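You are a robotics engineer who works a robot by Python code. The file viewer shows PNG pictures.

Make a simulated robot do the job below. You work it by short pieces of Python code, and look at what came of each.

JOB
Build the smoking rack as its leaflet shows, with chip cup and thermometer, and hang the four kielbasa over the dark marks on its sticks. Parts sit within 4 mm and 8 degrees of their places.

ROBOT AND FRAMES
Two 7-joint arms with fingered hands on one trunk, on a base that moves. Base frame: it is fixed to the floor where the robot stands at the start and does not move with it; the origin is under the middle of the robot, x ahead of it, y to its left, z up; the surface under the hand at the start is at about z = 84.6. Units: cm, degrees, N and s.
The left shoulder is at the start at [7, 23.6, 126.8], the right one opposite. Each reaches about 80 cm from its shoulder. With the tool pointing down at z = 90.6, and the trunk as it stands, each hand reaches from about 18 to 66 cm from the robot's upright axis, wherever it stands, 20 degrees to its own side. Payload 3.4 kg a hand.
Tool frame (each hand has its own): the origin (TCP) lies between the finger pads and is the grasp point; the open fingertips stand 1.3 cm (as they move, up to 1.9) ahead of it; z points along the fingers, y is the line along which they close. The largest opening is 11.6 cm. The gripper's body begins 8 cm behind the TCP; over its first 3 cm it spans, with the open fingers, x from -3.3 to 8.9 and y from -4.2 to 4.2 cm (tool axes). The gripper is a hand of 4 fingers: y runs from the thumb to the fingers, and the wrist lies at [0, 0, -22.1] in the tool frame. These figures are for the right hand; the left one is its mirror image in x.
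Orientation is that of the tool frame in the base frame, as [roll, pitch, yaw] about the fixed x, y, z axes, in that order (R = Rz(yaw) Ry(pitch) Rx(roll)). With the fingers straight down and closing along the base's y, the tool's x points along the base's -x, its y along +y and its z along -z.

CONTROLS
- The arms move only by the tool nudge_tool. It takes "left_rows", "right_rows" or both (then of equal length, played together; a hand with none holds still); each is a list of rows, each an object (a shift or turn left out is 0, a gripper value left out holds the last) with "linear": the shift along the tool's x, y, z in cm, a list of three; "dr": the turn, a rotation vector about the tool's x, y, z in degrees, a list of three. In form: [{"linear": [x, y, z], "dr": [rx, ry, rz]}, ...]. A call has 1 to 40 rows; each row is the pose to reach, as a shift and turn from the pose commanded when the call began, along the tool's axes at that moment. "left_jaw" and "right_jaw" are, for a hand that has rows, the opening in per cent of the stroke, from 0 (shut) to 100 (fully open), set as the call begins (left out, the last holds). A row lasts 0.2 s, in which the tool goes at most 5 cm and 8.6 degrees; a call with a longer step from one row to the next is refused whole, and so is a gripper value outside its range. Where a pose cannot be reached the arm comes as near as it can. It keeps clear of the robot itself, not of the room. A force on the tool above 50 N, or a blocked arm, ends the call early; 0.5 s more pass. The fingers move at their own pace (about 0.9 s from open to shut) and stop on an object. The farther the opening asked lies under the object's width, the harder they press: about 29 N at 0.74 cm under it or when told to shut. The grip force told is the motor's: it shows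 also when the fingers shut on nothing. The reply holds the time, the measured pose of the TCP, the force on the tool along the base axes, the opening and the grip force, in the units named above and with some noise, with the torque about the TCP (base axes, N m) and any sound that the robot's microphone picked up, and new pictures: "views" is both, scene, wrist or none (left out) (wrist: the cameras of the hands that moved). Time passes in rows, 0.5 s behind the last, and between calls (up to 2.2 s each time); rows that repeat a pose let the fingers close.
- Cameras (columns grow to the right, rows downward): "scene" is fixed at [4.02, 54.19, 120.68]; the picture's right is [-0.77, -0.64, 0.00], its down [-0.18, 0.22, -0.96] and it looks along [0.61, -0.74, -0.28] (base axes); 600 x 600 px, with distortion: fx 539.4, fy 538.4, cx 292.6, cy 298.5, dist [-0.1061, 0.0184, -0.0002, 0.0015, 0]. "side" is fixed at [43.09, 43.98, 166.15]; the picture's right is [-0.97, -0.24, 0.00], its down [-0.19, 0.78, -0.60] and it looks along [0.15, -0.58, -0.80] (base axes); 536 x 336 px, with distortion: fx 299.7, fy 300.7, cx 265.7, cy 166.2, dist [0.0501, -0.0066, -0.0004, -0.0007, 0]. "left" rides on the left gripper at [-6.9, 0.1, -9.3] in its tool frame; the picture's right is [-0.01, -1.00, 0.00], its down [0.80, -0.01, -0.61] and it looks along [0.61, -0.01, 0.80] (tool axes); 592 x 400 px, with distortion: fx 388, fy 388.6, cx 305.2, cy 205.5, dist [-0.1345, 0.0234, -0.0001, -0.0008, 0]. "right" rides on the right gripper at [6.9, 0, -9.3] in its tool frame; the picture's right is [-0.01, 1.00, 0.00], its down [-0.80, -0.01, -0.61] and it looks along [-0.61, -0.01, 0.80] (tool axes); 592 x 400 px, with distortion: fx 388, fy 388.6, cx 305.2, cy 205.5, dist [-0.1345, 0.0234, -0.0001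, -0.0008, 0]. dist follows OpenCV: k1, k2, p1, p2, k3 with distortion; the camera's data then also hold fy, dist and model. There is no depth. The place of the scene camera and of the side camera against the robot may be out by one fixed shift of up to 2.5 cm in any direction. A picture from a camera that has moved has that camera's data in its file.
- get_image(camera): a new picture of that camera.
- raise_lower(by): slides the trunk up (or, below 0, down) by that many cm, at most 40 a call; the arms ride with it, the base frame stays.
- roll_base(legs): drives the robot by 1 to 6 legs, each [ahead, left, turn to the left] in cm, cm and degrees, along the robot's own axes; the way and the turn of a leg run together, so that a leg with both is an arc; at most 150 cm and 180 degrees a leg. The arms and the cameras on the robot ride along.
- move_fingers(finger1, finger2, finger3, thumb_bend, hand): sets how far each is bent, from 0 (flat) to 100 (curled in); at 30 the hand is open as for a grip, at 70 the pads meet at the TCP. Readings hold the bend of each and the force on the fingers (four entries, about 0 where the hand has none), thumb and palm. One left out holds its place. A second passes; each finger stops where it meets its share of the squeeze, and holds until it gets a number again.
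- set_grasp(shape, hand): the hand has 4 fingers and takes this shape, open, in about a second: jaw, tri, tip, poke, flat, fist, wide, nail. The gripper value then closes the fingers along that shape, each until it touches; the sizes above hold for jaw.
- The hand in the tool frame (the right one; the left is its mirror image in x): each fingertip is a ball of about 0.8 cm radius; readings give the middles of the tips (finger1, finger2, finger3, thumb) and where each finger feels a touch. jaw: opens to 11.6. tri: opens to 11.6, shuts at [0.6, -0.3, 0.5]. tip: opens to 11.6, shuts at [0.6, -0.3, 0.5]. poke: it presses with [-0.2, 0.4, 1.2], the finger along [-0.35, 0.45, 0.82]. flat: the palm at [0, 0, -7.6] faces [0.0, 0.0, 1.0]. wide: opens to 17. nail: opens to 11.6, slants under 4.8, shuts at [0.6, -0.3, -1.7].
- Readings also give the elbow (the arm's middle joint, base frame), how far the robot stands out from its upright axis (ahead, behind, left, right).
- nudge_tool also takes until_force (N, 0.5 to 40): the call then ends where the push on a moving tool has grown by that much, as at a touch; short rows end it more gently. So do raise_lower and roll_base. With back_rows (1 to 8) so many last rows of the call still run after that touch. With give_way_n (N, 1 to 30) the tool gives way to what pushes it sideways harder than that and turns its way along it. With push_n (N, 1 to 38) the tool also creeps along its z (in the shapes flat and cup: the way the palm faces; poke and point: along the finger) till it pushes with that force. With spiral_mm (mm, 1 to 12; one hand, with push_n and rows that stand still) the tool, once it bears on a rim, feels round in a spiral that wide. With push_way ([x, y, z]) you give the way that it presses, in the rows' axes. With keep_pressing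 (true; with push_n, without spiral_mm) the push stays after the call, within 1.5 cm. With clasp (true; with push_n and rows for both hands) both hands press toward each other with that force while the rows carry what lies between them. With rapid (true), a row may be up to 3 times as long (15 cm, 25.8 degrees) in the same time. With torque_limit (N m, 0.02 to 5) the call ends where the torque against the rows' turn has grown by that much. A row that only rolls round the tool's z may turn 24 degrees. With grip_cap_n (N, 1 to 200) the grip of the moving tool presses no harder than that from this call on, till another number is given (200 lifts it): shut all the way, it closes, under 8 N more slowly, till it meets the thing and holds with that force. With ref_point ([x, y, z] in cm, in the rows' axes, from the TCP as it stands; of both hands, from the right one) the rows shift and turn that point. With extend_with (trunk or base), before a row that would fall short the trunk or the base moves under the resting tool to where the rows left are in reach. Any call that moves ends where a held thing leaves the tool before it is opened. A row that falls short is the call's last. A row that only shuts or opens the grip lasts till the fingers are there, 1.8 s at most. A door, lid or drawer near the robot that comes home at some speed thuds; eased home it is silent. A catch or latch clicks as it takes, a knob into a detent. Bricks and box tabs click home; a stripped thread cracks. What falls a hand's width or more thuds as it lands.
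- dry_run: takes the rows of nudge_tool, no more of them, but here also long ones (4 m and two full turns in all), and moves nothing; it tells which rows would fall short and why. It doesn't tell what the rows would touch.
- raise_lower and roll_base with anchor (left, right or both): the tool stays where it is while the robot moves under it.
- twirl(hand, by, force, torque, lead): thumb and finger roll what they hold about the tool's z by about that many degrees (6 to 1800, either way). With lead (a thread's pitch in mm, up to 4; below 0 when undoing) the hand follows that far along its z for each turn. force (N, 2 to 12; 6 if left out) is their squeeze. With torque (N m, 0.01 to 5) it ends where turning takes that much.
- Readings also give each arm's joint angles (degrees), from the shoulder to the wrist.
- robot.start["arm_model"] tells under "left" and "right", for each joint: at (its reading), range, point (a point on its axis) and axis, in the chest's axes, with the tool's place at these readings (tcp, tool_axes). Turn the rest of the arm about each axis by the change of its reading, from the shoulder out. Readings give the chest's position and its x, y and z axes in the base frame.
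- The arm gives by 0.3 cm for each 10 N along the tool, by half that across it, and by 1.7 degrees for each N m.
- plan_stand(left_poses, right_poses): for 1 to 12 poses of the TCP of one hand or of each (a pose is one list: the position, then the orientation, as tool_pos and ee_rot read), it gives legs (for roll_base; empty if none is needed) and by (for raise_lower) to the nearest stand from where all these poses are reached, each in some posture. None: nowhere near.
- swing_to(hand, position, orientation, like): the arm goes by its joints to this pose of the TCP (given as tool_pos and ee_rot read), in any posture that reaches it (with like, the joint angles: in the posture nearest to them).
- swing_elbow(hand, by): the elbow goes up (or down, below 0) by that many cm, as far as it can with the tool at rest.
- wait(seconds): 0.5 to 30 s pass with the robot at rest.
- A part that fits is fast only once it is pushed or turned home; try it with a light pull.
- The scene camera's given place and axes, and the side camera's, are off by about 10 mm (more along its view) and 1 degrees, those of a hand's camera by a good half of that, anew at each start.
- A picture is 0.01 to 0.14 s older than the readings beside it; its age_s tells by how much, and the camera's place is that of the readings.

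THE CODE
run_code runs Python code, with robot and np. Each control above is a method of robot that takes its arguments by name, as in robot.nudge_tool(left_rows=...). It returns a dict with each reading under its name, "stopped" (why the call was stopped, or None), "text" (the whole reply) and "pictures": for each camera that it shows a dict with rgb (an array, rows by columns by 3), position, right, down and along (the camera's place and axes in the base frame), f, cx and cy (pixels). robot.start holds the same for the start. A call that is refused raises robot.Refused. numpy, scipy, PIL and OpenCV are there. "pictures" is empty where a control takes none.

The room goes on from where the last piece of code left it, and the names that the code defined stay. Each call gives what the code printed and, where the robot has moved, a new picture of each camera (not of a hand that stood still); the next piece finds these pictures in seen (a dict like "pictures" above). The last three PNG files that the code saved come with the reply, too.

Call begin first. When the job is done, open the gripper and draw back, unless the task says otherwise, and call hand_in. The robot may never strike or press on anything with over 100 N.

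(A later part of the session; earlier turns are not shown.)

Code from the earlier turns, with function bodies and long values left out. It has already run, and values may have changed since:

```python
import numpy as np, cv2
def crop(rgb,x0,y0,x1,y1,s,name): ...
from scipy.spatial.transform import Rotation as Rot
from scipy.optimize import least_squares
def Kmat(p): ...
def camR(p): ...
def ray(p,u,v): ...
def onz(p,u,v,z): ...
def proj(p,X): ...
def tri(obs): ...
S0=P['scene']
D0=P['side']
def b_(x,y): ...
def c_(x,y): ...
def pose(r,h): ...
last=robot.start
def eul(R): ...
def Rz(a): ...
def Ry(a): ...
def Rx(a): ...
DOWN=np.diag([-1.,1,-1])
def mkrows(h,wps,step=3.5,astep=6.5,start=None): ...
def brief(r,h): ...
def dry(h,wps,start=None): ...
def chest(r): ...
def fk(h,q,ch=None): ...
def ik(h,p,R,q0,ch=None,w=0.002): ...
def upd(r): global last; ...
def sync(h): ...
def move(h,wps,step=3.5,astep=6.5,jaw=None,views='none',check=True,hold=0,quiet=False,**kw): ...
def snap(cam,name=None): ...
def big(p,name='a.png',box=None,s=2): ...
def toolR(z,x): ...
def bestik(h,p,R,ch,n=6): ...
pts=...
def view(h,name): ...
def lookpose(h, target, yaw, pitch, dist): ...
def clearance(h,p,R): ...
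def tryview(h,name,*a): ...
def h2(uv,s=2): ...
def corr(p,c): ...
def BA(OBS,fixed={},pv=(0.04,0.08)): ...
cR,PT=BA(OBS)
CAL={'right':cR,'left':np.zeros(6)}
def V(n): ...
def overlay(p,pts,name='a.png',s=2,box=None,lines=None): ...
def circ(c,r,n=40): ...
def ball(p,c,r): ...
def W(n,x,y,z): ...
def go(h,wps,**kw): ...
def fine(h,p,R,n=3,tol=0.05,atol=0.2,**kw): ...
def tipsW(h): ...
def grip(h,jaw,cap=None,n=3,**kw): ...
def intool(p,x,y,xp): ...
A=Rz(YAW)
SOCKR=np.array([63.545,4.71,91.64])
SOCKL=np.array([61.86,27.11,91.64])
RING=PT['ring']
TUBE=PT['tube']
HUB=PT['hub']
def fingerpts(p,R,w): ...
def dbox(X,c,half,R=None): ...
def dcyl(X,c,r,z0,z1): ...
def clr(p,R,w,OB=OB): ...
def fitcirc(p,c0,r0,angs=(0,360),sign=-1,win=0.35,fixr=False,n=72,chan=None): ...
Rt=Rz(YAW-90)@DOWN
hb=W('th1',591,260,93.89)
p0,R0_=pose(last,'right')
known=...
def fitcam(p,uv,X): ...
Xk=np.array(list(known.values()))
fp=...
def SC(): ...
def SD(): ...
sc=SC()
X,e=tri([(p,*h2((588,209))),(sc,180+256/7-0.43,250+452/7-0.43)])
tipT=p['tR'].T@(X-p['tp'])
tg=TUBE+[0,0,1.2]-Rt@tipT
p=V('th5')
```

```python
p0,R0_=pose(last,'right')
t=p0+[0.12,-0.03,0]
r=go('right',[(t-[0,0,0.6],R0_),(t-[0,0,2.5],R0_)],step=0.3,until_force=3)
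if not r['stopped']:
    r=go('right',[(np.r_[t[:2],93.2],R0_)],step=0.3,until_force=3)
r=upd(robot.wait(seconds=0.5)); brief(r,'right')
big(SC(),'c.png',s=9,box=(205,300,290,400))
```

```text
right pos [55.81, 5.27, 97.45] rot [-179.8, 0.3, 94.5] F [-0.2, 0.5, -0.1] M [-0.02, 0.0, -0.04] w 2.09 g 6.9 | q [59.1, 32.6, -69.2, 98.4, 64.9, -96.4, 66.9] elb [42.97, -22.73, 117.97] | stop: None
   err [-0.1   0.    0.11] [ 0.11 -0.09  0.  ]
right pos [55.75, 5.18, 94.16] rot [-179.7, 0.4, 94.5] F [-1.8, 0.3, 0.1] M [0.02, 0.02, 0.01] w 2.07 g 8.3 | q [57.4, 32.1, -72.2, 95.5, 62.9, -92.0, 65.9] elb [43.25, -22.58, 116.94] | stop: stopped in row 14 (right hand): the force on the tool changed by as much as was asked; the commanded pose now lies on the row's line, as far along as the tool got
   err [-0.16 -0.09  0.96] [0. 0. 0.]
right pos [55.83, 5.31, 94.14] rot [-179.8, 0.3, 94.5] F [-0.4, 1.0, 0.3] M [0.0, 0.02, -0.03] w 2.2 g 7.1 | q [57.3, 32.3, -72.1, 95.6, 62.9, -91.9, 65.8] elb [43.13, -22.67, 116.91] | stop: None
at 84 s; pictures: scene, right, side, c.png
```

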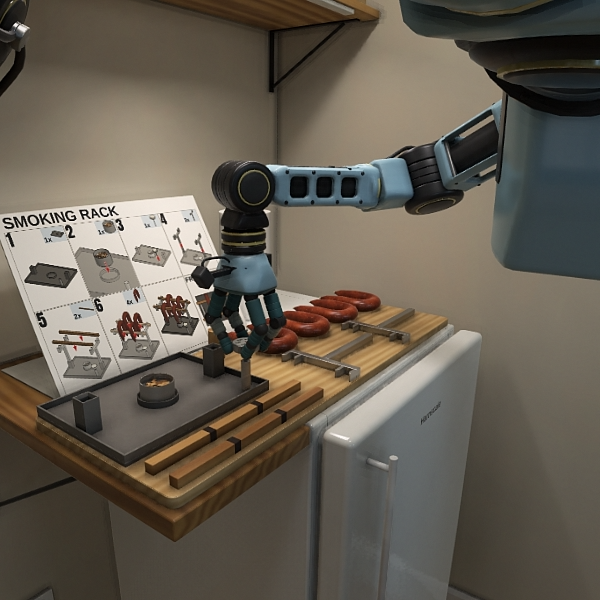

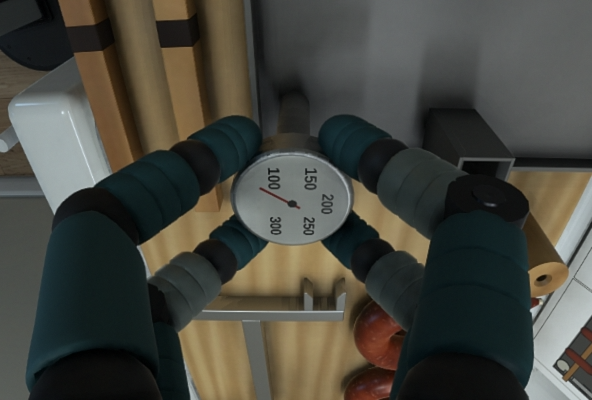

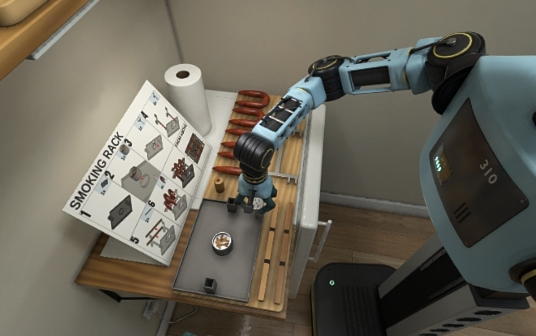

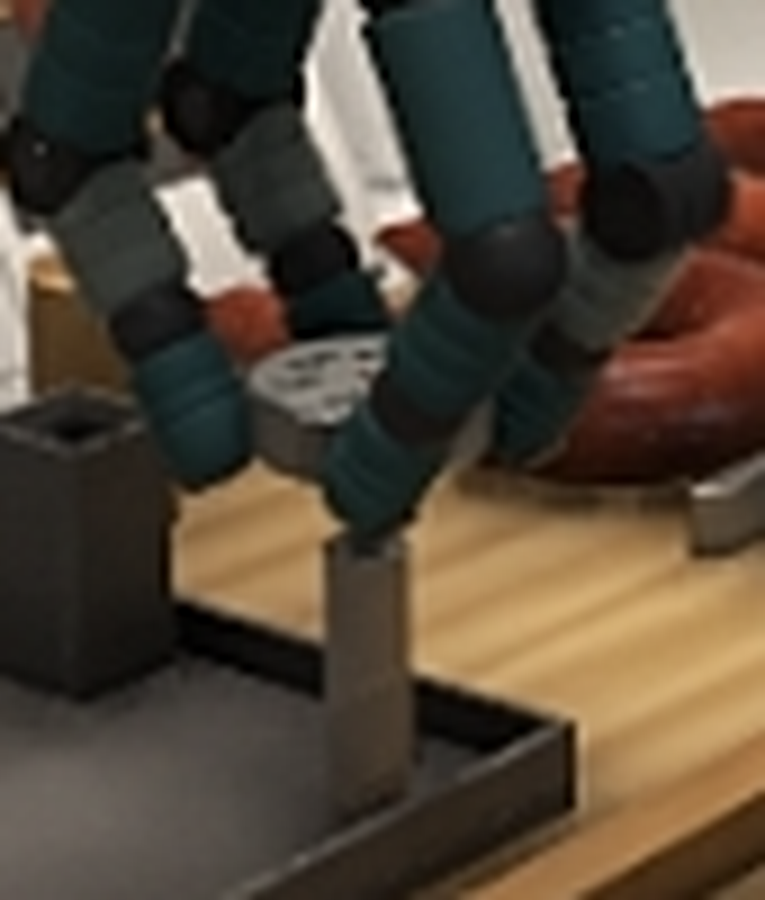

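```python
p0,R0_=pose(last,'right')
r=go('right',[(p0-[0,0,0.5],R0_)],step=0.1,until_force=4)
grip('right',42,n=3)
p0,R0_=pose(last,'right')
go('right',(p0+[0,0,8],R0_),step=2)
big(SC(),'c.png',s=9,box=(205,300,290,400))
grip('right',100,n=2)
tryview('right','p1',[55.5,-17,87],-110,25,26)
tryview('right','p2',[57,-35,87],-110,15,28)
big(V('p1'),'a.png');big(V('p2'),'b.png')
```

```text
right pos [55.88, 5.36, 94.12] rot [-179.7, 0.3, 94.5] F [-2.1, -0.3, 1.1] M [-0.01, 0.08, 0.0] w 2.2 g 10.1 | q [57.4, 32.1, -72.1, 95.2, 62.9, -91.9, 65.7] elb [42.97, -22.57, 116.85] | stop: stopped in row 4 (right hand): the force on the tool changed by as much as was asked; the commanded pose now lies on the row's line, as far along as the tool got
   err [0.05 0.05 0.48] [-0.01  0.1  -0.  ]
right pos [55.88, 5.29, 94.12] rot [-179.8, 0.3, 94.5] F [0.0, -0.5, -0.4] M [-0.01, -0.01, 0.02] w 4.78 g 0.0 | q [57.3, 32.2, -72.1, 95.5, 62.8, -91.9, 65.8] elb [43.44, -22.66, 116.77] | stop: None
   fingers [0.1, 0.1, 0.1, 0.1, 0.1, 0.1] tips [[1.9, 3.27, 0.53], [-1.91, 3.17, 0.47], [-1.93, -3.33, 0.46], [1.96, -3.25, 0.55]]
right pos [56.04, 5.09, 102.09] rot [-179.8, 0.3, 94.5] F [0.2, 0.4, 0.5] M [0.03, 0.03, -0.01] w 4.78 g 0.1 | q [63.1, 33.0, -66.4, 100.6, 69.2, -101.7, 68.1] elb [44.22, -22.6, 119.41] | stop: None
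   err [ 0.16 -0.2  -0.03] [0. 0. 0.]
right pos [56.0, 5.07, 102.04] rot [-179.8, 0.3, 94.5] F [-0.1, 0.3, 0.0] M [0.0, -0.02, 0.01] w 11.56 g 0.0 | q [63.1, 33.0, -66.5, 100.7, 69.1, -101.7, 68.2] elb [44.22, -22.6, 119.41] | stop: None
   fingers [0.0, 0.1, 0.0, 0.0, 0.0, 0.0] tips [[1.93, 6.65, 0.44], [-1.92, 6.71, 0.48], [-1.96, -6.48, 0.5], [1.94, -6.65, 0.5]]
p1 [ 56.6  -13.98 101.07] (np.float64(20.6), 'leaflet')
right pos [56.33, -13.95, 101.21] rot [-179.8, -25.0, 69.6] F [-1.0, 1.4, 0.0] M [0.03, -0.03, 0.0] w 11.56 g 0.1 | q [36.9, 86.6, -50.5, 117.4, 94.6, -57.6, 57.7] elb [28.96, -40.79, 127.38] | stop: None
   err [-0.27  0.03  0.14] [ 0.06  0.17 -0.32]
p2 [ 59.18 -29.02 102.15] (np.float64(15.0), 'towel')
right pos [58.8, -29.28, 102.1] rot [-179.5, -15.0, 69.7] F [0.1, -0.8, -0.1] M [0.02, 0.02, -0.01] w 11.56 g 0.1 | q [36.9, 91.7, -48.1, 97.6, 102.7, -70.0, 34.9] elb [27.81, -41.2, 129.46] | stop: None
   err [-0.38 -0.26 -0.05] [ 0.17  0.45 -0.17]
at 94 s; pictures: scene, right, side, c.png, a.png, b.png
```

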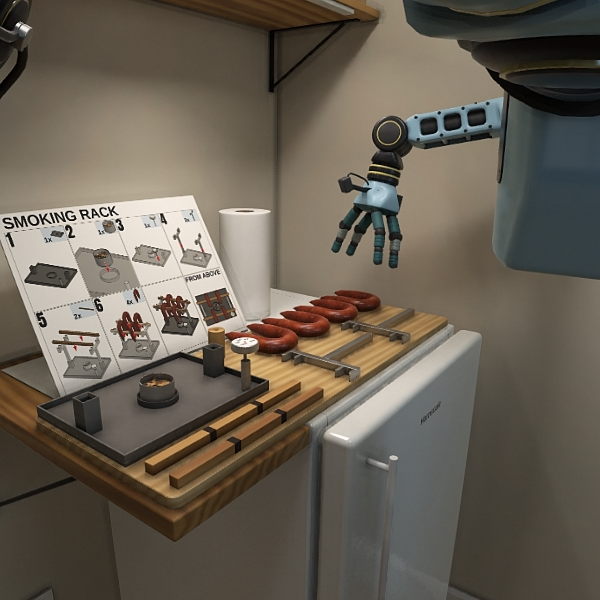

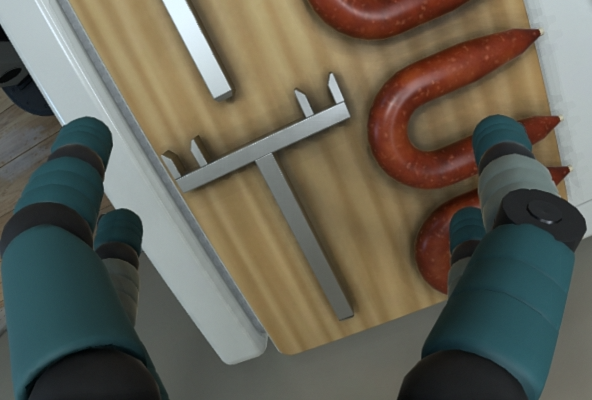

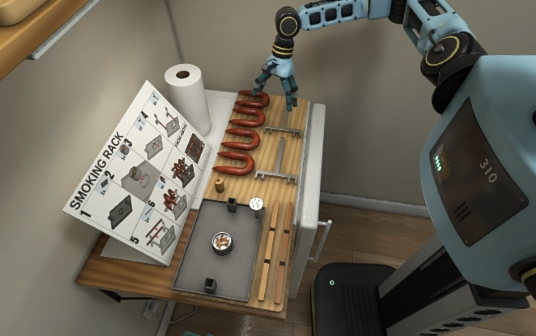

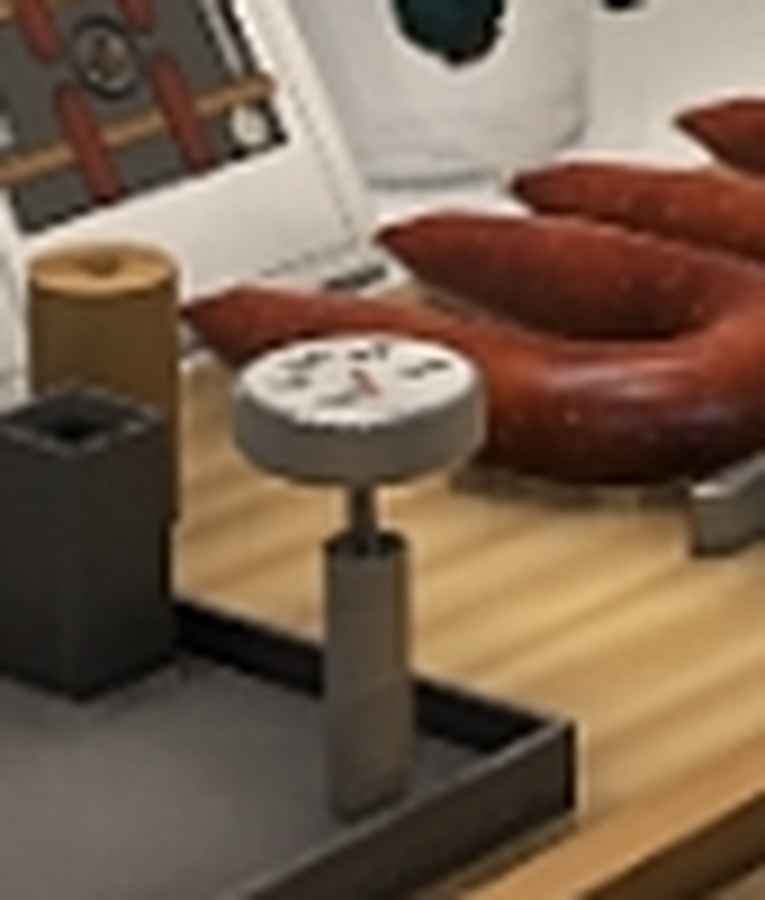

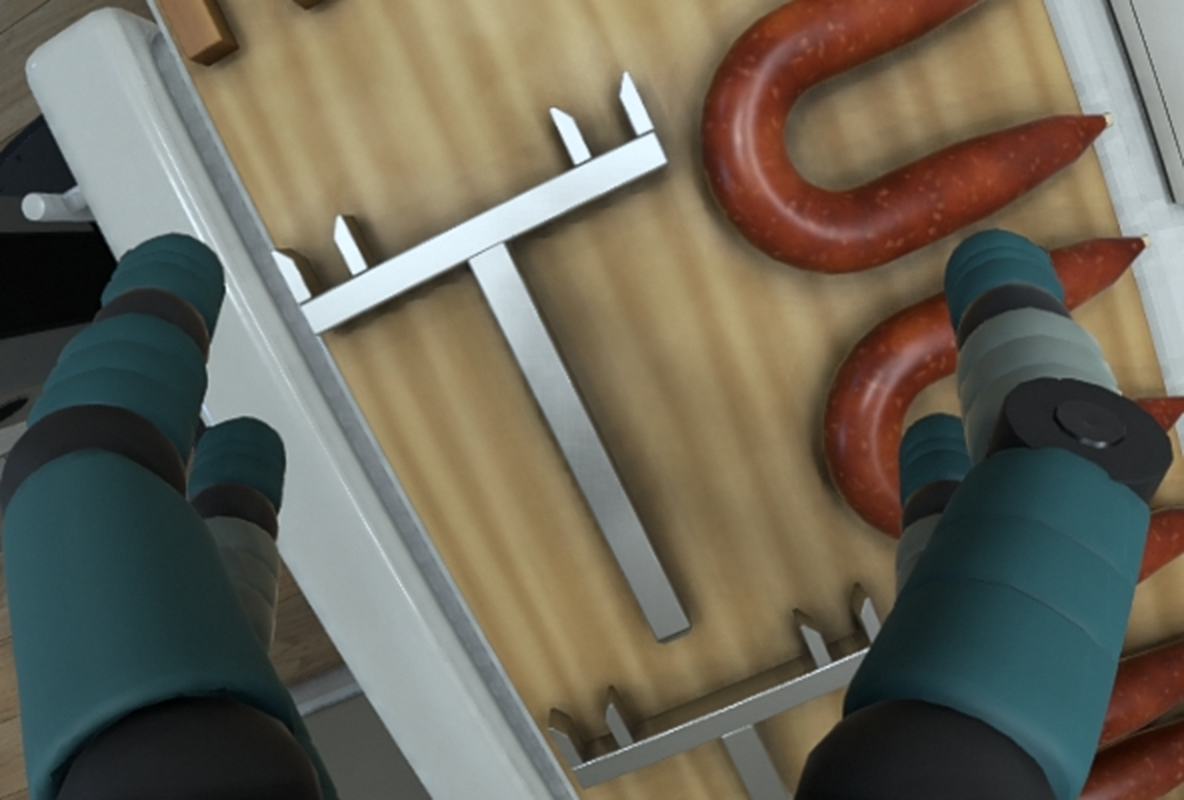

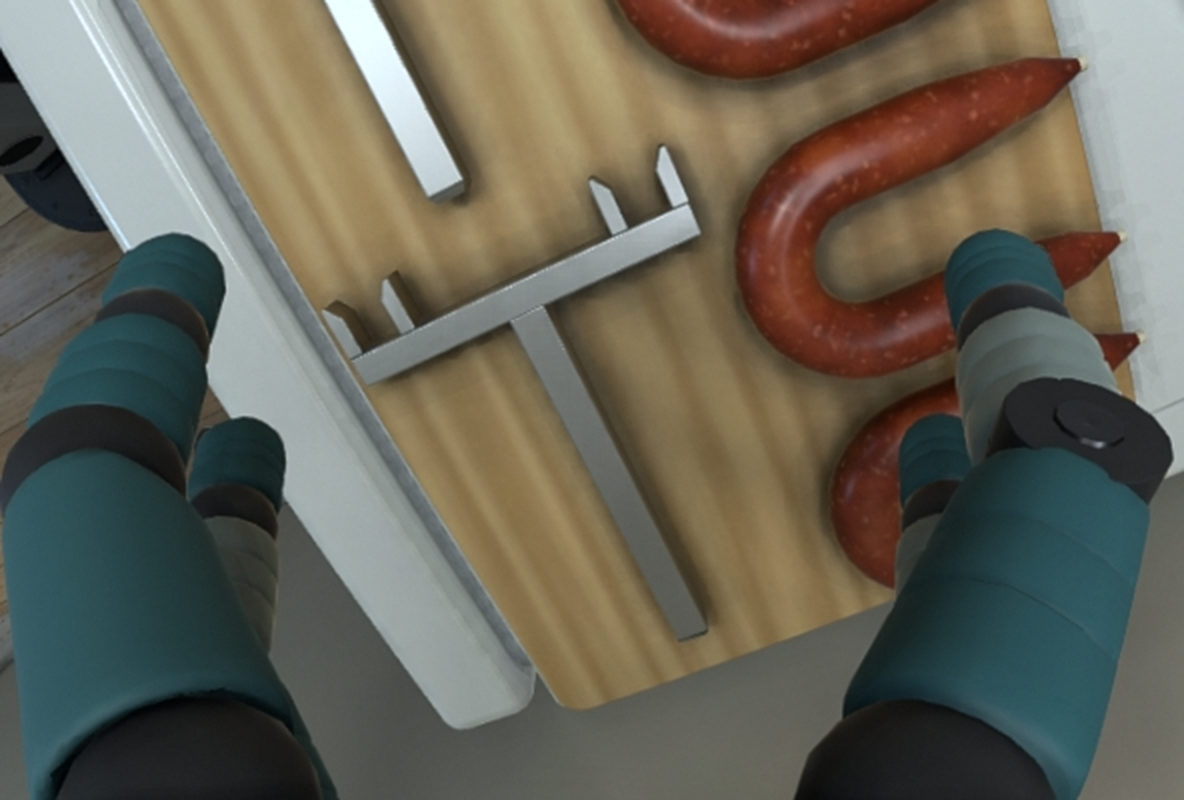

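```python
zt=87.62
def post(n,a,b,c,d,e,f):
    A_,B_,C_,D_,E_,F_=[W(n,*u,zt) for u in(a,b,c,d,e,f)]
    J=(A_+B_)/2;Ft=(C_+D_)/2; ax=(J-Ft)/np.linalg.norm(J-Ft)
    print(n,'joint',J,'foot',Ft,'len',np.linalg.norm(J-Ft),'w',np.linalg.norm(A_-B_),np.linalg.norm(C_-D_),'yaw',np.degrees(np.arctan2(-ax[0],ax[1])),'bar',E_,F_,np.linalg.norm(E_-F_),np.degrees(np.arctan2(*(F_-E_)[[1,0]])))
    return J,Ft,ax
P1=post('p1',(470,260),(504,243),(659,640),(690,627),(315,335),(667,162))
P2=post('p2',(512,320),(545,305),(679,639),(707,630),(366,385),(700,235))
for u in[(653,132),(639,136),(591,157),(576,165),(626,72),(552,108),(367,269),(353,275),(312,298),(299,305)]: print(u,A.T@(W('p1',*u,zt)-P1[0]))
print(last['chest position'],last['trunk travel left (down, up)'])
def showik(h,p,R,q0,ch=None):
    q,e=ik(h,np.array(p,float),R,q0,ch); pts_=fk(h,q,ch)[2]; print(round(e,2),q.round(0),'elbow',pts_[3],'wrist',pts_[5]); return q
Rh=A@toolR([0,1,0],[0,0,1])
for dz in(0,-8,-15):
    ch=(chest(last)[0]+[0,0,dz],chest(last)[1])
    for S in(SOCKL,SOCKR):
        for z in(98.5,105): showik('right',[S[0],S[1],z],Rh,[60,20,-70,70,130,-60,0],ch)
```

```text
p1 joint [ 53.52 -10.78  87.62] foot [ 54.65 -26.02  87.62] len 15.284628249719363 w 1.2680231914662834 1.2600426788117083 yaw 4.268908184120595 bar [ 46.9  -11.2   87.62] [ 60.05 -10.19  87.62] 13.182694610026461 4.397072345834584
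p2 joint [ 55.65 -30.78  87.62] foot [ 56.72 -46.03  87.62] len 15.286471218690714 w 1.2913721729153806 1.2536973086202556 yaw 3.9996009799481467 bar [ 49.   -31.18  87.62] [ 62.1  -30.3   87.62] 13.1239884537239 3.851374625172384
(653, 132) [6.54 1.15 0.  ]
(639, 136) [6.08 1.22 0.  ]
(591, 157) [4.4  1.27 0.  ]
(576, 165) [3.85 1.25 0.  ]
(626, 72) [6.54 3.21 0.  ]
(552, 108) [3.92 3.2  0.  ]
(367, 269) [-3.91  1.24  0.  ]
(353, 275) [-4.44  1.28  0.  ]
(312, 298) [-6.1   1.22  0.  ]
(299, 305) [-6.63  1.22  0.  ]
[8.38, 6.92, 129.33] [-80.1, 13.9]
0.0 [ 47.   3. -54.  31. 144. -61. -25.] elbow [ 40.25  -9.44 111.86] wrist [63.52  5.03 98.5 ]
0.0 [ 46.  13. -56.  55. 142. -51. -12.] elbow [ 40.87 -14.2  111.81] wrist [ 63.53   5.03 105.  ]
0.0 [ 39.  33. -51.  48. 151. -76. -23.] elbow [ 38.59 -24.14 111.73] wrist [ 65.21 -17.37  98.5 ]
0.0 [ 39.  42. -50.  65. 153. -69. -15.] elbow [ 37.96 -27.97 113.63] wrist [ 65.21 -17.37 105.  ]
0.0 [ 47.  14. -56.  58. 141. -49.  -9.] elbow [ 41.13 -14.87 104.12] wrist [63.53  5.03 98.5 ]
0.0 [ 52.  20. -58.  69. 139. -44.   2.] elbow [ 42.48 -17.   106.13] wrist [ 63.53   5.03 105.  ]
0.0 [ 40.  44. -50.  68. 153. -68. -13.] elbow [ 37.92 -28.61 106.14] wrist [ 65.21 -17.37  98.5 ]
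0.0 [ 43.  50. -49.  78. 154. -63.  -5.] elbow [ 38.03 -30.71 108.52] wrist [ 65.21 -17.37 105.  ]
0.0 [ 52.  20. -58.  70. 139. -43.   3.] elbow [ 42.6  -17.12  99.32] wrist [63.53  5.03 98.5 ]
0.0 [ 59.  23. -59.  76. 138. -40.  13.] elbow [ 44.09 -18.29 102.17] wrist [ 63.53   5.03 105.  ]
0.0 [ 44.  50. -49.  79. 154. -63.  -4.] elbow [ 38.05 -30.83 101.7 ] wrist [ 65.21 -17.37  98.5 ]
0.0 [ 49.  54. -49.  85. 155. -61.   4.] elbow [ 38.48 -32.   104.12] wrist [ 65.21 -17.37 105.  ]
at 94 s; pictures: none, as the robot has not moved
```

```python
J,Ft,ax=P1
Rp=Rz(4.3-90)@DOWN
g=J-3.3*ax
go('right',([g[0],g[1],106],Rp),jaw=35)
r=upd(robot.raise_lower(by=-8)); brief(r,'right'); brief(r,'left'); print(r['chest position'])
go('right',([g[0],g[1],91],Rp),step=2); fine('right',np.array([g[0],g[1],91]),Rp,n=1)
def postlines(J,ax,up):
    s=np.cross(ax,up); L=[]
    for k in(0,-1.25):
        o=J+up*k
        L.append(np.array([o+s*.625,o+s*.625-ax*15.3,o-s*.625-ax*15.3,o-s*.625,o-s*6.55,o-s*6.55+ax*1.25,o+s*6.55+ax*1.25,o+s*6.55,o+s*.625]))
    return L
view('right','pg1'); overlay(V('pg1'),[],lines=postlines(J,ax,np.array([0,0,1.]))[:1])
```

```text
right pos [53.96, -13.94, 106.27] rot [179.6, 0.4, 94.4] F [-0.1, 0.3, 0.0] M [-0.02, 0.02, -0.02] w 4.05 g 0.0 | q [50.7, 70.5, -48.2, 120.5, 80.8, -99.6, 51.9] elb [34.72, -37.25, 123.59] | stop: None
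   err [0.2  0.13 0.27] [-0.37 -0.43  0.1 ]
right pos [54.05, -14.0, 98.19] rot [179.7, 0.3, 94.3] F [0.3, 0.1, -0.4] M [-0.02, 0.03, 0.0] w 4.02 g 0.0 | q [50.2, 70.4, -47.7, 120.4, 80.8, -99.6, 51.9] elb [34.7, -37.51, 115.95] | stop: None
left pos [54.05, 46.34, 104.19] rot [-179.8, 37.1, -168.1] F [-0.6, 0.5, -0.2] M [0.02, -0.02, 0.02] w 11.59 g 0.1 | q [90.4, 76.1, -89.5, 122.8, -118.1, 66.0, -37.2] elb [14.16, 58.45, 121.5] | stop: None
[8.43, 6.94, 121.39]
right pos [53.48, -14.0, 90.95] rot [-179.7, -0.3, 94.3] F [-0.3, 0.8, -0.4] M [0.01, 0.03, -0.01] w 4.02 g 0.0 | q [42.1, 70.0, -52.3, 118.3, 73.2, -89.6, 50.6] elb [33.64, -37.55, 114.11] | stop: None
   err [-0.28  0.07 -0.05] [0.28 0.32 0.  ]
fine [ 53.87 -14.12  91.11] err [ 0.11 -0.05  0.11] [-0.19 -0.11  0.  ] F [0.2, 0.0, 0.1]
at 99 s; pictures: scene, right, left, side, a.png
```

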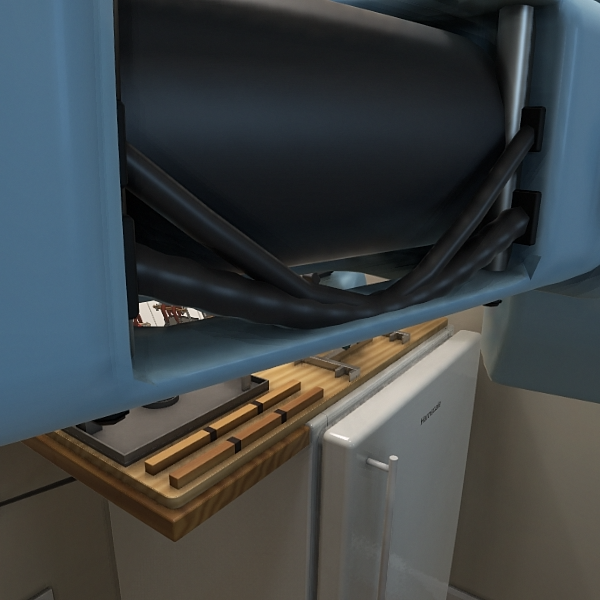

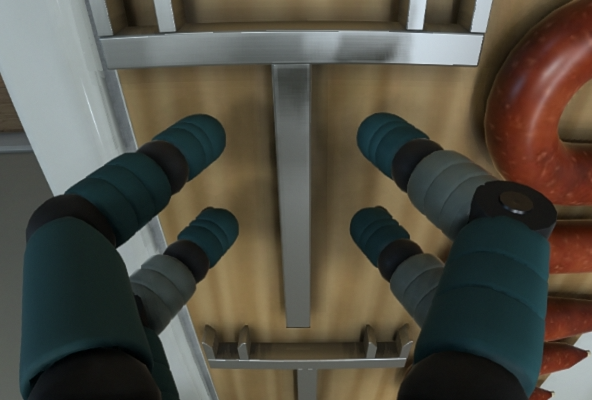

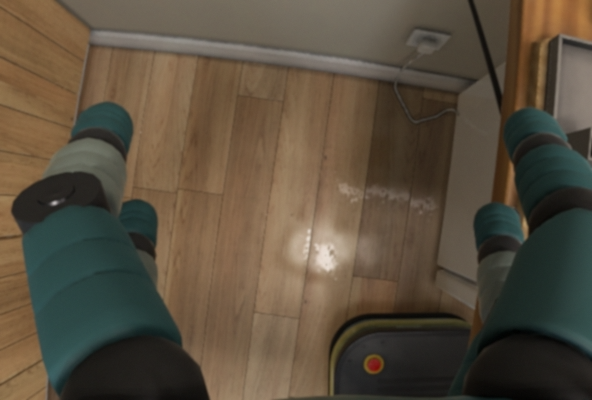

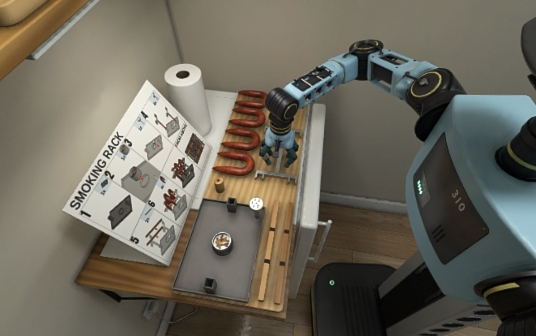

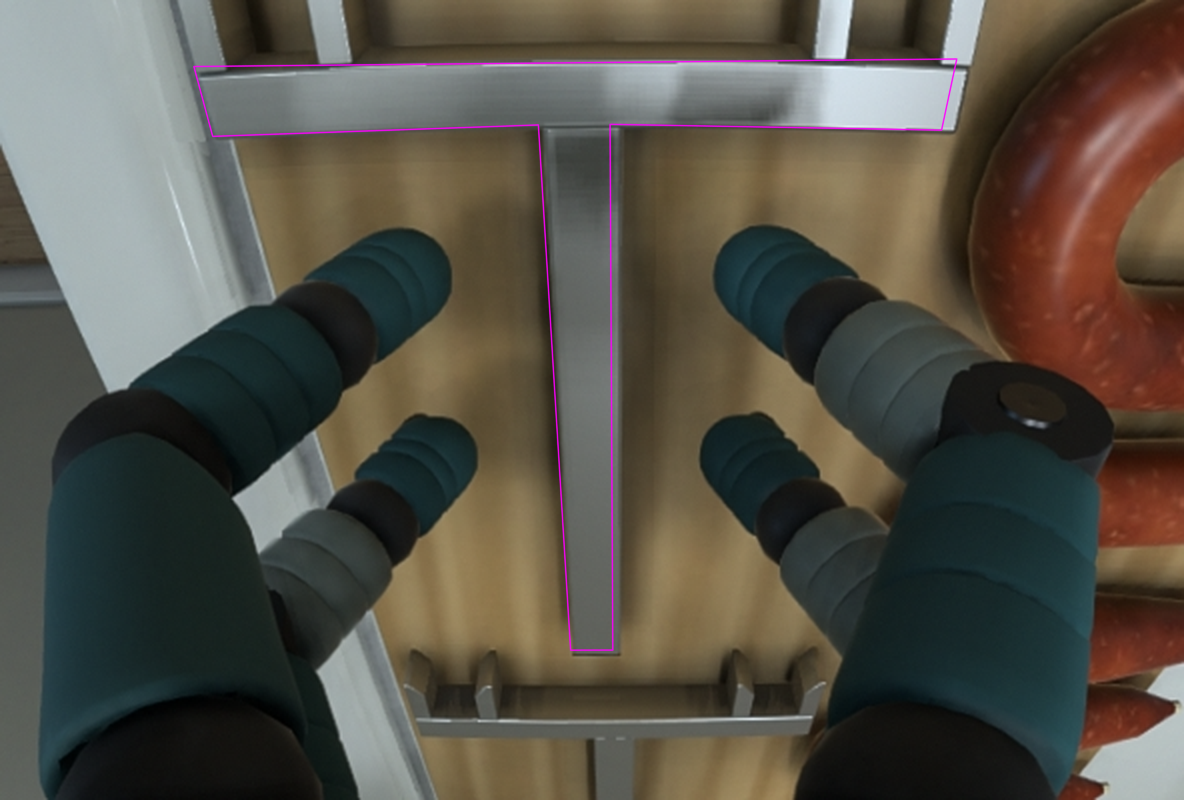

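```python
go('left',([62,48,114],Rz(12)@Ry(-37)@DOWN))
r=upd(robot.swing_elbow(hand='left',by=10)); brief(r,'left'); brief(r,'right'); print(r['chest position'])
tg=np.array([g[0]+0.1,g[1],87.2])
r=go('right',(tg+[0,0,1.4],Rp),step=1,jaw=25)
r=go('right',(tg,Rp),step=0.2,until_force=3)
print(tipsW('right'))
```

```text
left pos [62.21, 47.95, 114.09] rot [179.8, 37.1, -167.9] F [0.5, -0.4, -0.5] M [0.04, 0.0, -0.01] w 11.59 g 0.1 | q [98.1, 59.5, -82.3, 98.0, -107.5, 75.0, -49.8] elb [21.58, 56.07, 124.16] | stop: None
   err [ 0.21 -0.05  0.09] [ 0.18 -0.06  0.22]
left pos [62.21, 47.91, 113.92] rot [179.9, 37.1, -167.8] F [0.0, -0.1, 0.5] M [-0.04, 0.0, -0.01] w 11.59 g 0.0 | q [138.6, 51.1, -135.1, 97.9, -87.3, 53.3, -46.6] elb [19.45, 53.88, 134.18] | stop: None
right pos [53.96, -14.18, 90.93] rot [179.8, 0.2, 94.3] F [-0.6, -0.7, 0.1] M [-0.01, 0.0, 0.01] w 4.02 g 0.0 | q [42.5, 69.7, -52.3, 118.1, 73.0, -90.2, 50.5] elb [33.82, -37.35, 113.71] | stop: None
[8.54, 6.88, 121.39]
right pos [54.12, -13.95, 88.76] rot [179.9, 0.2, 94.3] F [-0.4, -0.3, -0.8] M [-0.04, 0.0, 0.01] w 2.77 g 0.1 | q [40.7, 68.3, -53.8, 116.0, 70.2, -87.7, 50.0] elb [34.03, -37.04, 113.18] | stop: None
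   err [0.26 0.12 0.16] [-0.19 -0.11  0.  ]
right pos [53.72, -14.07, 88.02] rot [-180.0, 0.1, 94.3] F [-0.5, 0.7, 0.8] M [-0.01, 0.01, 0.0] w 2.97 g 0.0 | q [39.8, 68.5, -54.0, 116.1, 69.8, -86.7, 50.0] elb [33.86, -36.95, 113.02] | stop: stopped in row 7 (right hand): the force on the tool changed by as much as was asked; the commanded pose now lies on the row's line, as far along as the tool got
   err [-0.14 -0.    0.82] [-0.1  -0.01  0.  ]
[[ 55.87 -12.02  87.5 ]
 [ 56.02 -15.81  87.6 ]
 [ 51.57 -16.21  87.63]
 [ 51.28 -12.37  87.55]]
at 105 s; pictures: scene, right, left, side
```

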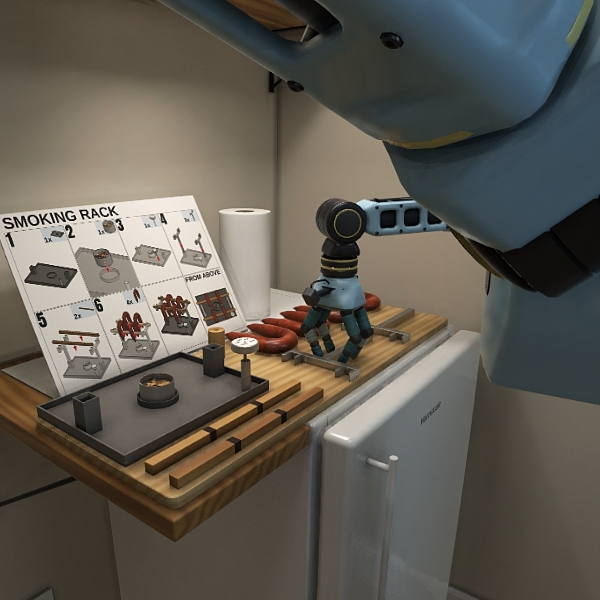

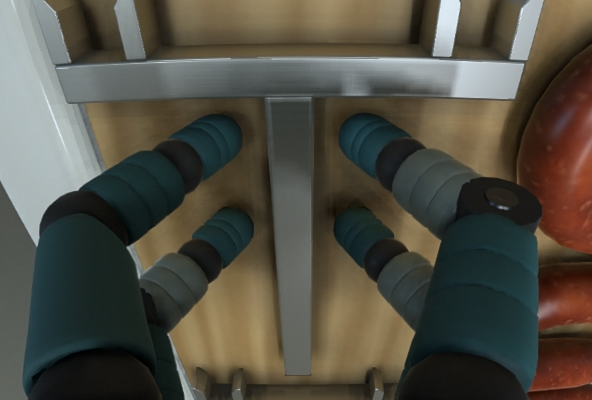

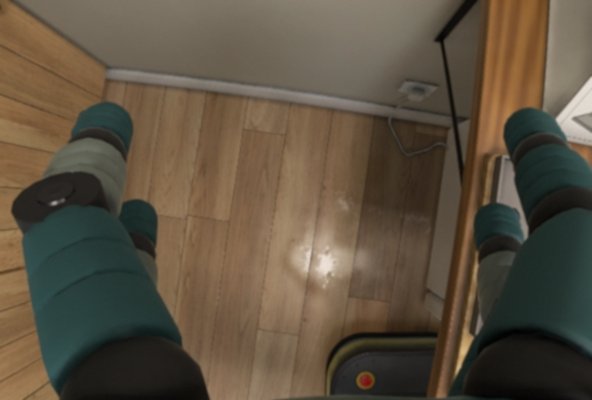

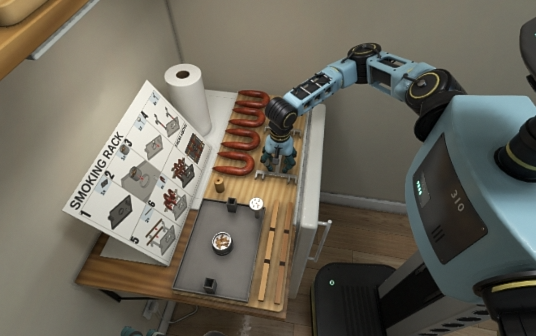

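```python
view('right','pg2'); p=V('pg2')
for z in(87.4,87.6,87.8): print(z,np.linalg.norm(onz(p,68,103,z)-onz(p,516,99,z)))
grip('right',15,n=3)
p0,R0_=pose(last,'right')
r=go('right',(p0-[0,0,0.8],Rp),step=0.1,until_force=4)
print(tipsW('right'))
```

```text
87.4 13.734218034135392
87.6 13.480043068300738
87.8 13.22586810246607
right pos [53.67, -14.04, 88.02] rot [179.9, 0.1, 94.3] F [0.1, 0.2, 1.4] M [0.03, -0.06, -0.03] w 1.7 g 0.0 | q [39.7, 68.5, -54.0, 116.1, 69.8, -86.6, 50.1] elb [33.86, -36.95, 113.02] | stop: None
   fingers [1.0, 0.0, 0.1, 0.1, 0.0, 0.1] tips [[1.95, 1.78, 0.51], [-1.93, 1.75, 0.5], [-1.89, -1.7, 0.5], [1.81, -1.72, 0.38]]
right pos [53.76, -14.1, 88.06] rot [-180.0, 0.0, 94.4] F [-0.3, 0.8, 2.4] M [0.03, 0.02, 0.03] w 1.66 g 0.1 | q [39.6, 68.6, -54.0, 116.2, 69.7, -86.6, 50.0] elb [33.86, -36.95, 113.02] | stop: stopped in row 3 (right hand): the force on the tool changed by as much as was asked; the commanded pose now lies on the row's line, as far along as the tool got
   err [ 0.09 -0.06  0.84] [-0.   0.   0.1]
[[ 55.39 -12.02  87.55]
 [ 55.65 -15.89  87.56]
 [ 52.21 -16.11  87.62]
 [ 51.91 -12.43  87.68]]
at 108 s; pictures: scene, right, side
```

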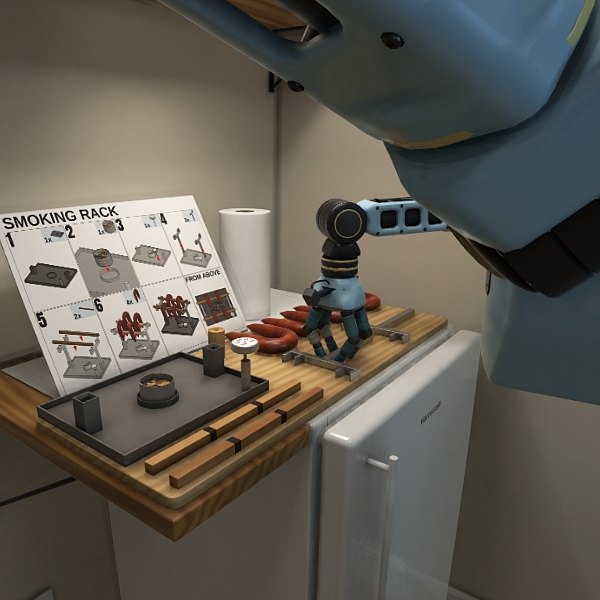

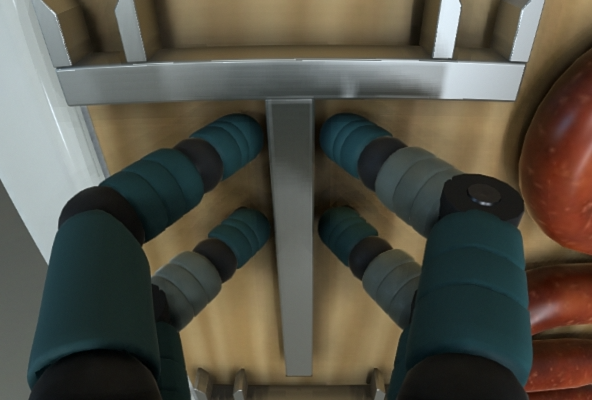

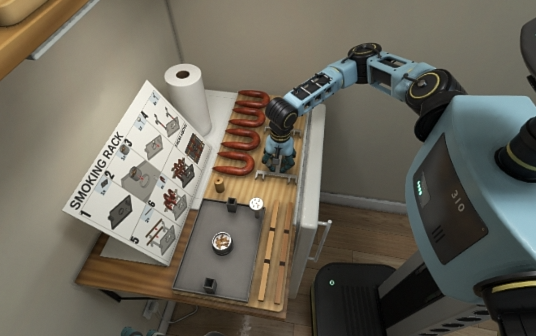

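```python
grip('right',0,cap=22,n=4)
view('right','pg3')
p0,R0_=pose(last,'right')
r=go('right',(p0+[0,0,4],R0_),step=0.8); print(r['right_finger forces'],r['right_fingertips'])
view('right','pg4'); big(V('pg4'))
big(SC(),'c.png',s=6,box=(260,270,420,400))
```

```text
right pos [53.74, -14.08, 88.03] rot [180.0, 0.1, 94.2] F [0.3, 0.6, 0.6] M [0.0, -0.05, -0.01] w 0.98 g 21.6 | q [39.6, 68.6, -54.1, 116.4, 69.6, -86.5, 50.2] elb [33.86, -36.95, 113.02] | stop: None
   fingers [22.3, 20.5, 19.9, 0.1, 21.3, 0.1] tips [[1.88, 1.38, 0.51], [-1.86, 1.31, 0.33], [-1.93, -1.06, 0.35], [1.93, -1.08, 0.4]]
right pos [53.72, -14.18, 92.02] rot [180.0, 0.1, 94.2] F [1.2, -0.6, -1.1] M [0.02, 0.03, 0.02] w 0.97 g 21.9 | q [42.8, 70.0, -50.9, 118.9, 74.1, -91.6, 50.8] elb [34.04, -37.53, 114.11] | stop: None
   err [-0.02 -0.1  -0.01] [0. 0. 0.]
[20.8, 20.4, 20.0, 0.1, 21.2, 0.0] [[1.88, 1.38, 0.51], [-1.86, 1.31, 0.33], [-1.93, -1.06, 0.35], [1.93, -1.08, 0.4]]
at 110 s; pictures: scene, right, side, a.png, c.png
```

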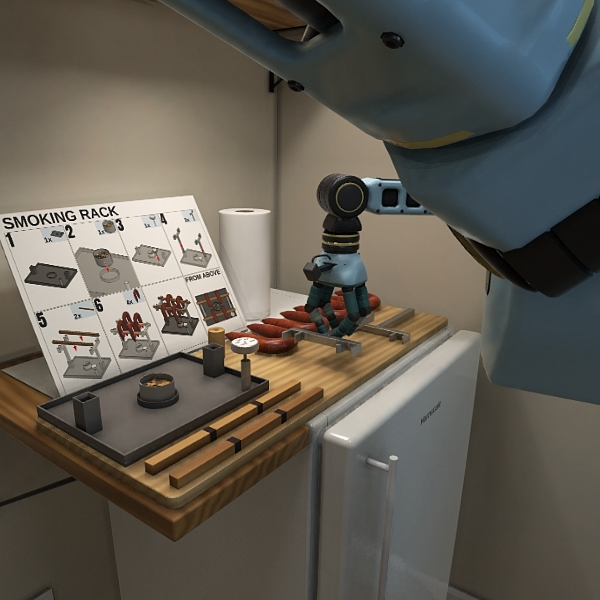

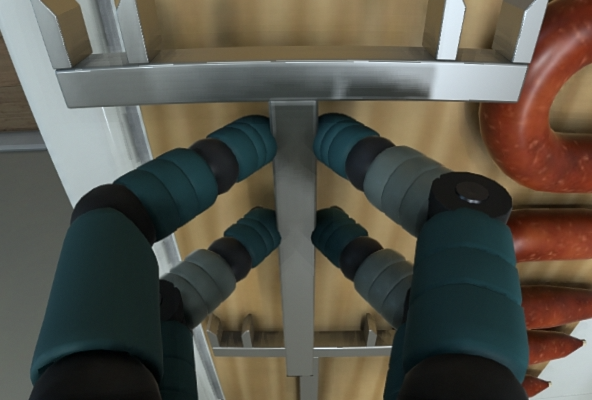

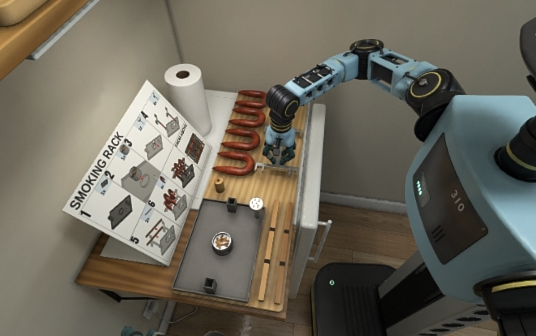

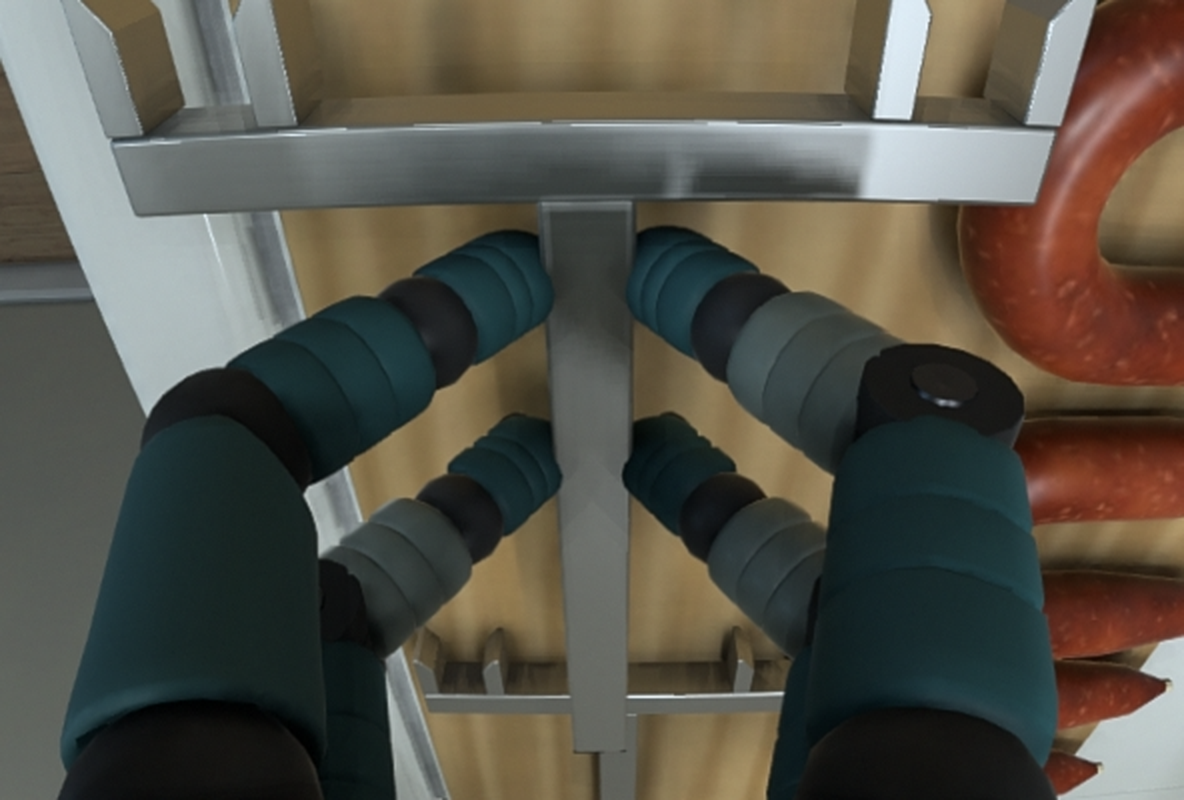

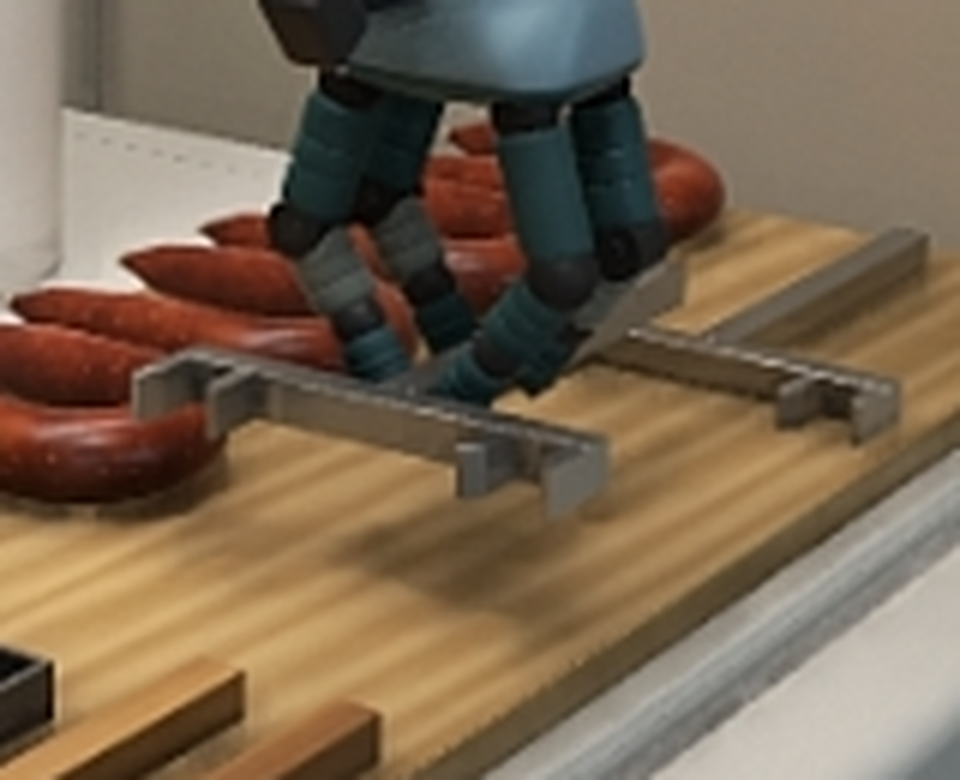

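```python
PM=np.array([[0,-6.57,0],[0,6.57,0],[1.25,-6.57,0],[1.25,6.57,0],[0,-.635,0],[0,.635,0],[-15.3,-.635,0],[-15.3,.635,0]])
def fitpost(p,uv):
    uv=np.array([h2(u) for u in uv])
    def f(x):
        X=Rot.from_rotvec(np.radians(x[3:])).apply(PM)+x[:3]; return (proj(p,p['tp']+X@p['tR'].T)-uv).ravel()
    s=least_squares(f,[3.3,0,0.2,0,0,0]); print('post in tool',s.x,'res',np.abs(s.fun).max())
    Rr=Rot.from_rotvec(np.radians(s.x[3:])).as_matrix(); return s.x[:3]+Rr@[-15.45,0,0.625],Rr
footT,RpT=fitpost(V('pg4'),[(136,215),(1037,204),(110,140),(1060,128),(539,202),(635,201),(573,752),(626,751)]); print(footT)
Rins=Rh@RpT.T
go('right',([55,-10,106],Rp),step=2.5)
mid=Rot.from_matrix(Rp)*Rot.from_rotvec(0.5*Rot.from_matrix(Rp.T@Rins).as_rotvec())
above=SOCKL+[0,0,6]-Rins@footT; print(above)
dry('right',[([58,4,110],mid.as_matrix()),([61.5,20,111],Rins),(above,Rins),(above-[0,0,10.5],Rins)])
```

```text
post in tool [3.31 0.3  0.18 0.77 0.42 0.01] res 2.5585442505942524
[-12.14   0.28   0.92]
right pos [54.99, -9.99, 106.05] rot [-179.7, -0.2, 94.3] F [-0.4, 0.3, -1.6] M [-0.03, -0.01, 0.06] w 0.96 g 22.2 | q [67.4, 60.4, -51.7, 115.2, 87.9, -111.1, 58.2] elb [39.08, -34.17, 117.42] | stop: None
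   err [-0.01  0.01  0.05] [0.18 0.31 0.  ]
[ 61.63  26.26 109.78]
every row is in reach
right fingertips at the last pose, as now bent (base frame): [[63.0, 26.9, 101.4], [63.0, 26.7, 97.6], [60.6, 26.6, 97.6], [60.6, 26.6, 101.4]]
at 112 s; pictures: scene, right, side
```

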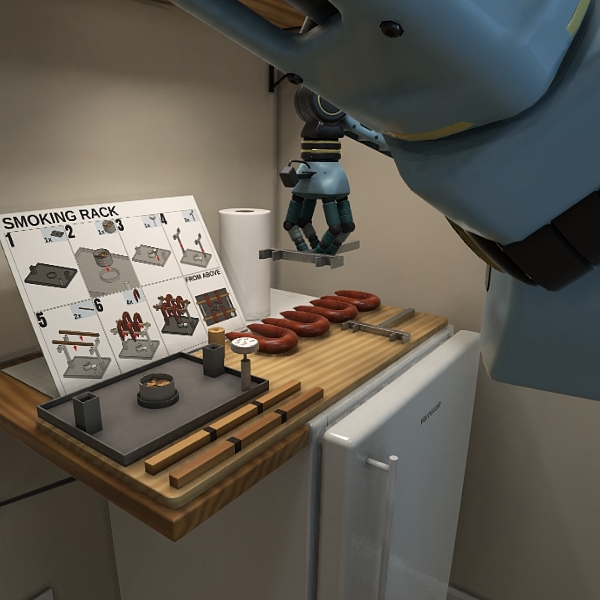

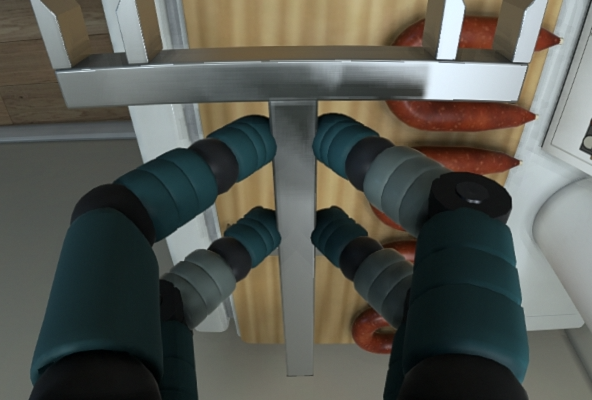

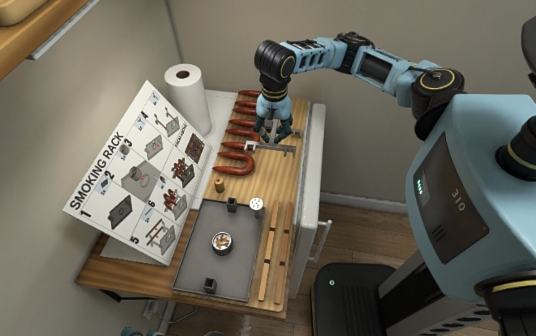

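```python
go('right',[([58,4,110],mid.as_matrix()),([61.5,20,111],Rins),(above,Rins)],step=2.5,astep=5)
tg=above-[0,0,4.5]
go('right',(tg,Rins),step=1.5); fine('right',tg,Rins,n=1)
def sq(c,h): return np.array(c)+np.array([[h,h,0],[h,-h,0],[-h,-h,0],[-h,h,0],[h,h,0]])@A.T
view('right','pi1'); p=V('pi1'); ft=p['tp']+p['tR']@footT; print(ft)
overlay(p,[SOCKL],'a.png',s=6,box=(220,290,380,400),lines=[sq(SOCKL,1.11),sq(ft,0.63)])
overlay(SC(),[SOCKL],'c.png',s=9,box=(45,330,135,440),lines=[sq(SOCKL,1.11),sq(ft,0.63)])
```

```text
right pos [61.62, 26.15, 109.86] rot [152.2, -89.5, 121.4] F [-0.3, -0.3, -1.3] M [0.01, -0.06, 0.02] w 0.95 g 21.8 | q [44.8, 16.4, -39.8, 79.3, 113.8, -49.1, 21.7] elb [40.87, -16.41, 103.86] | stop: None
   err [-0.01 -0.11  0.08] [-0.   -0.22  0.07]
right pos [61.69, 26.52, 105.41] rot [146.4, -89.4, 127.3] F [-0.4, -1.0, -1.8] M [-0.01, 0.0, 0.01] w 0.95 g 22.2 | q [40.9, 13.8, -38.7, 74.4, 114.7, -50.8, 13.7] elb [39.84, -15.35, 102.38] | stop: None
   err [0.06 0.26 0.13] [-0.05 -0.33  0.17]
fine [ 61.61  26.21 105.31] err [-0.02 -0.05  0.03] [ 0.36  0.11 -0.33] F [-0.2, -1.9, -2.4]
[61.83 27.13 93.17]
at 119 s; pictures: scene, right, side, a.png, c.png
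```

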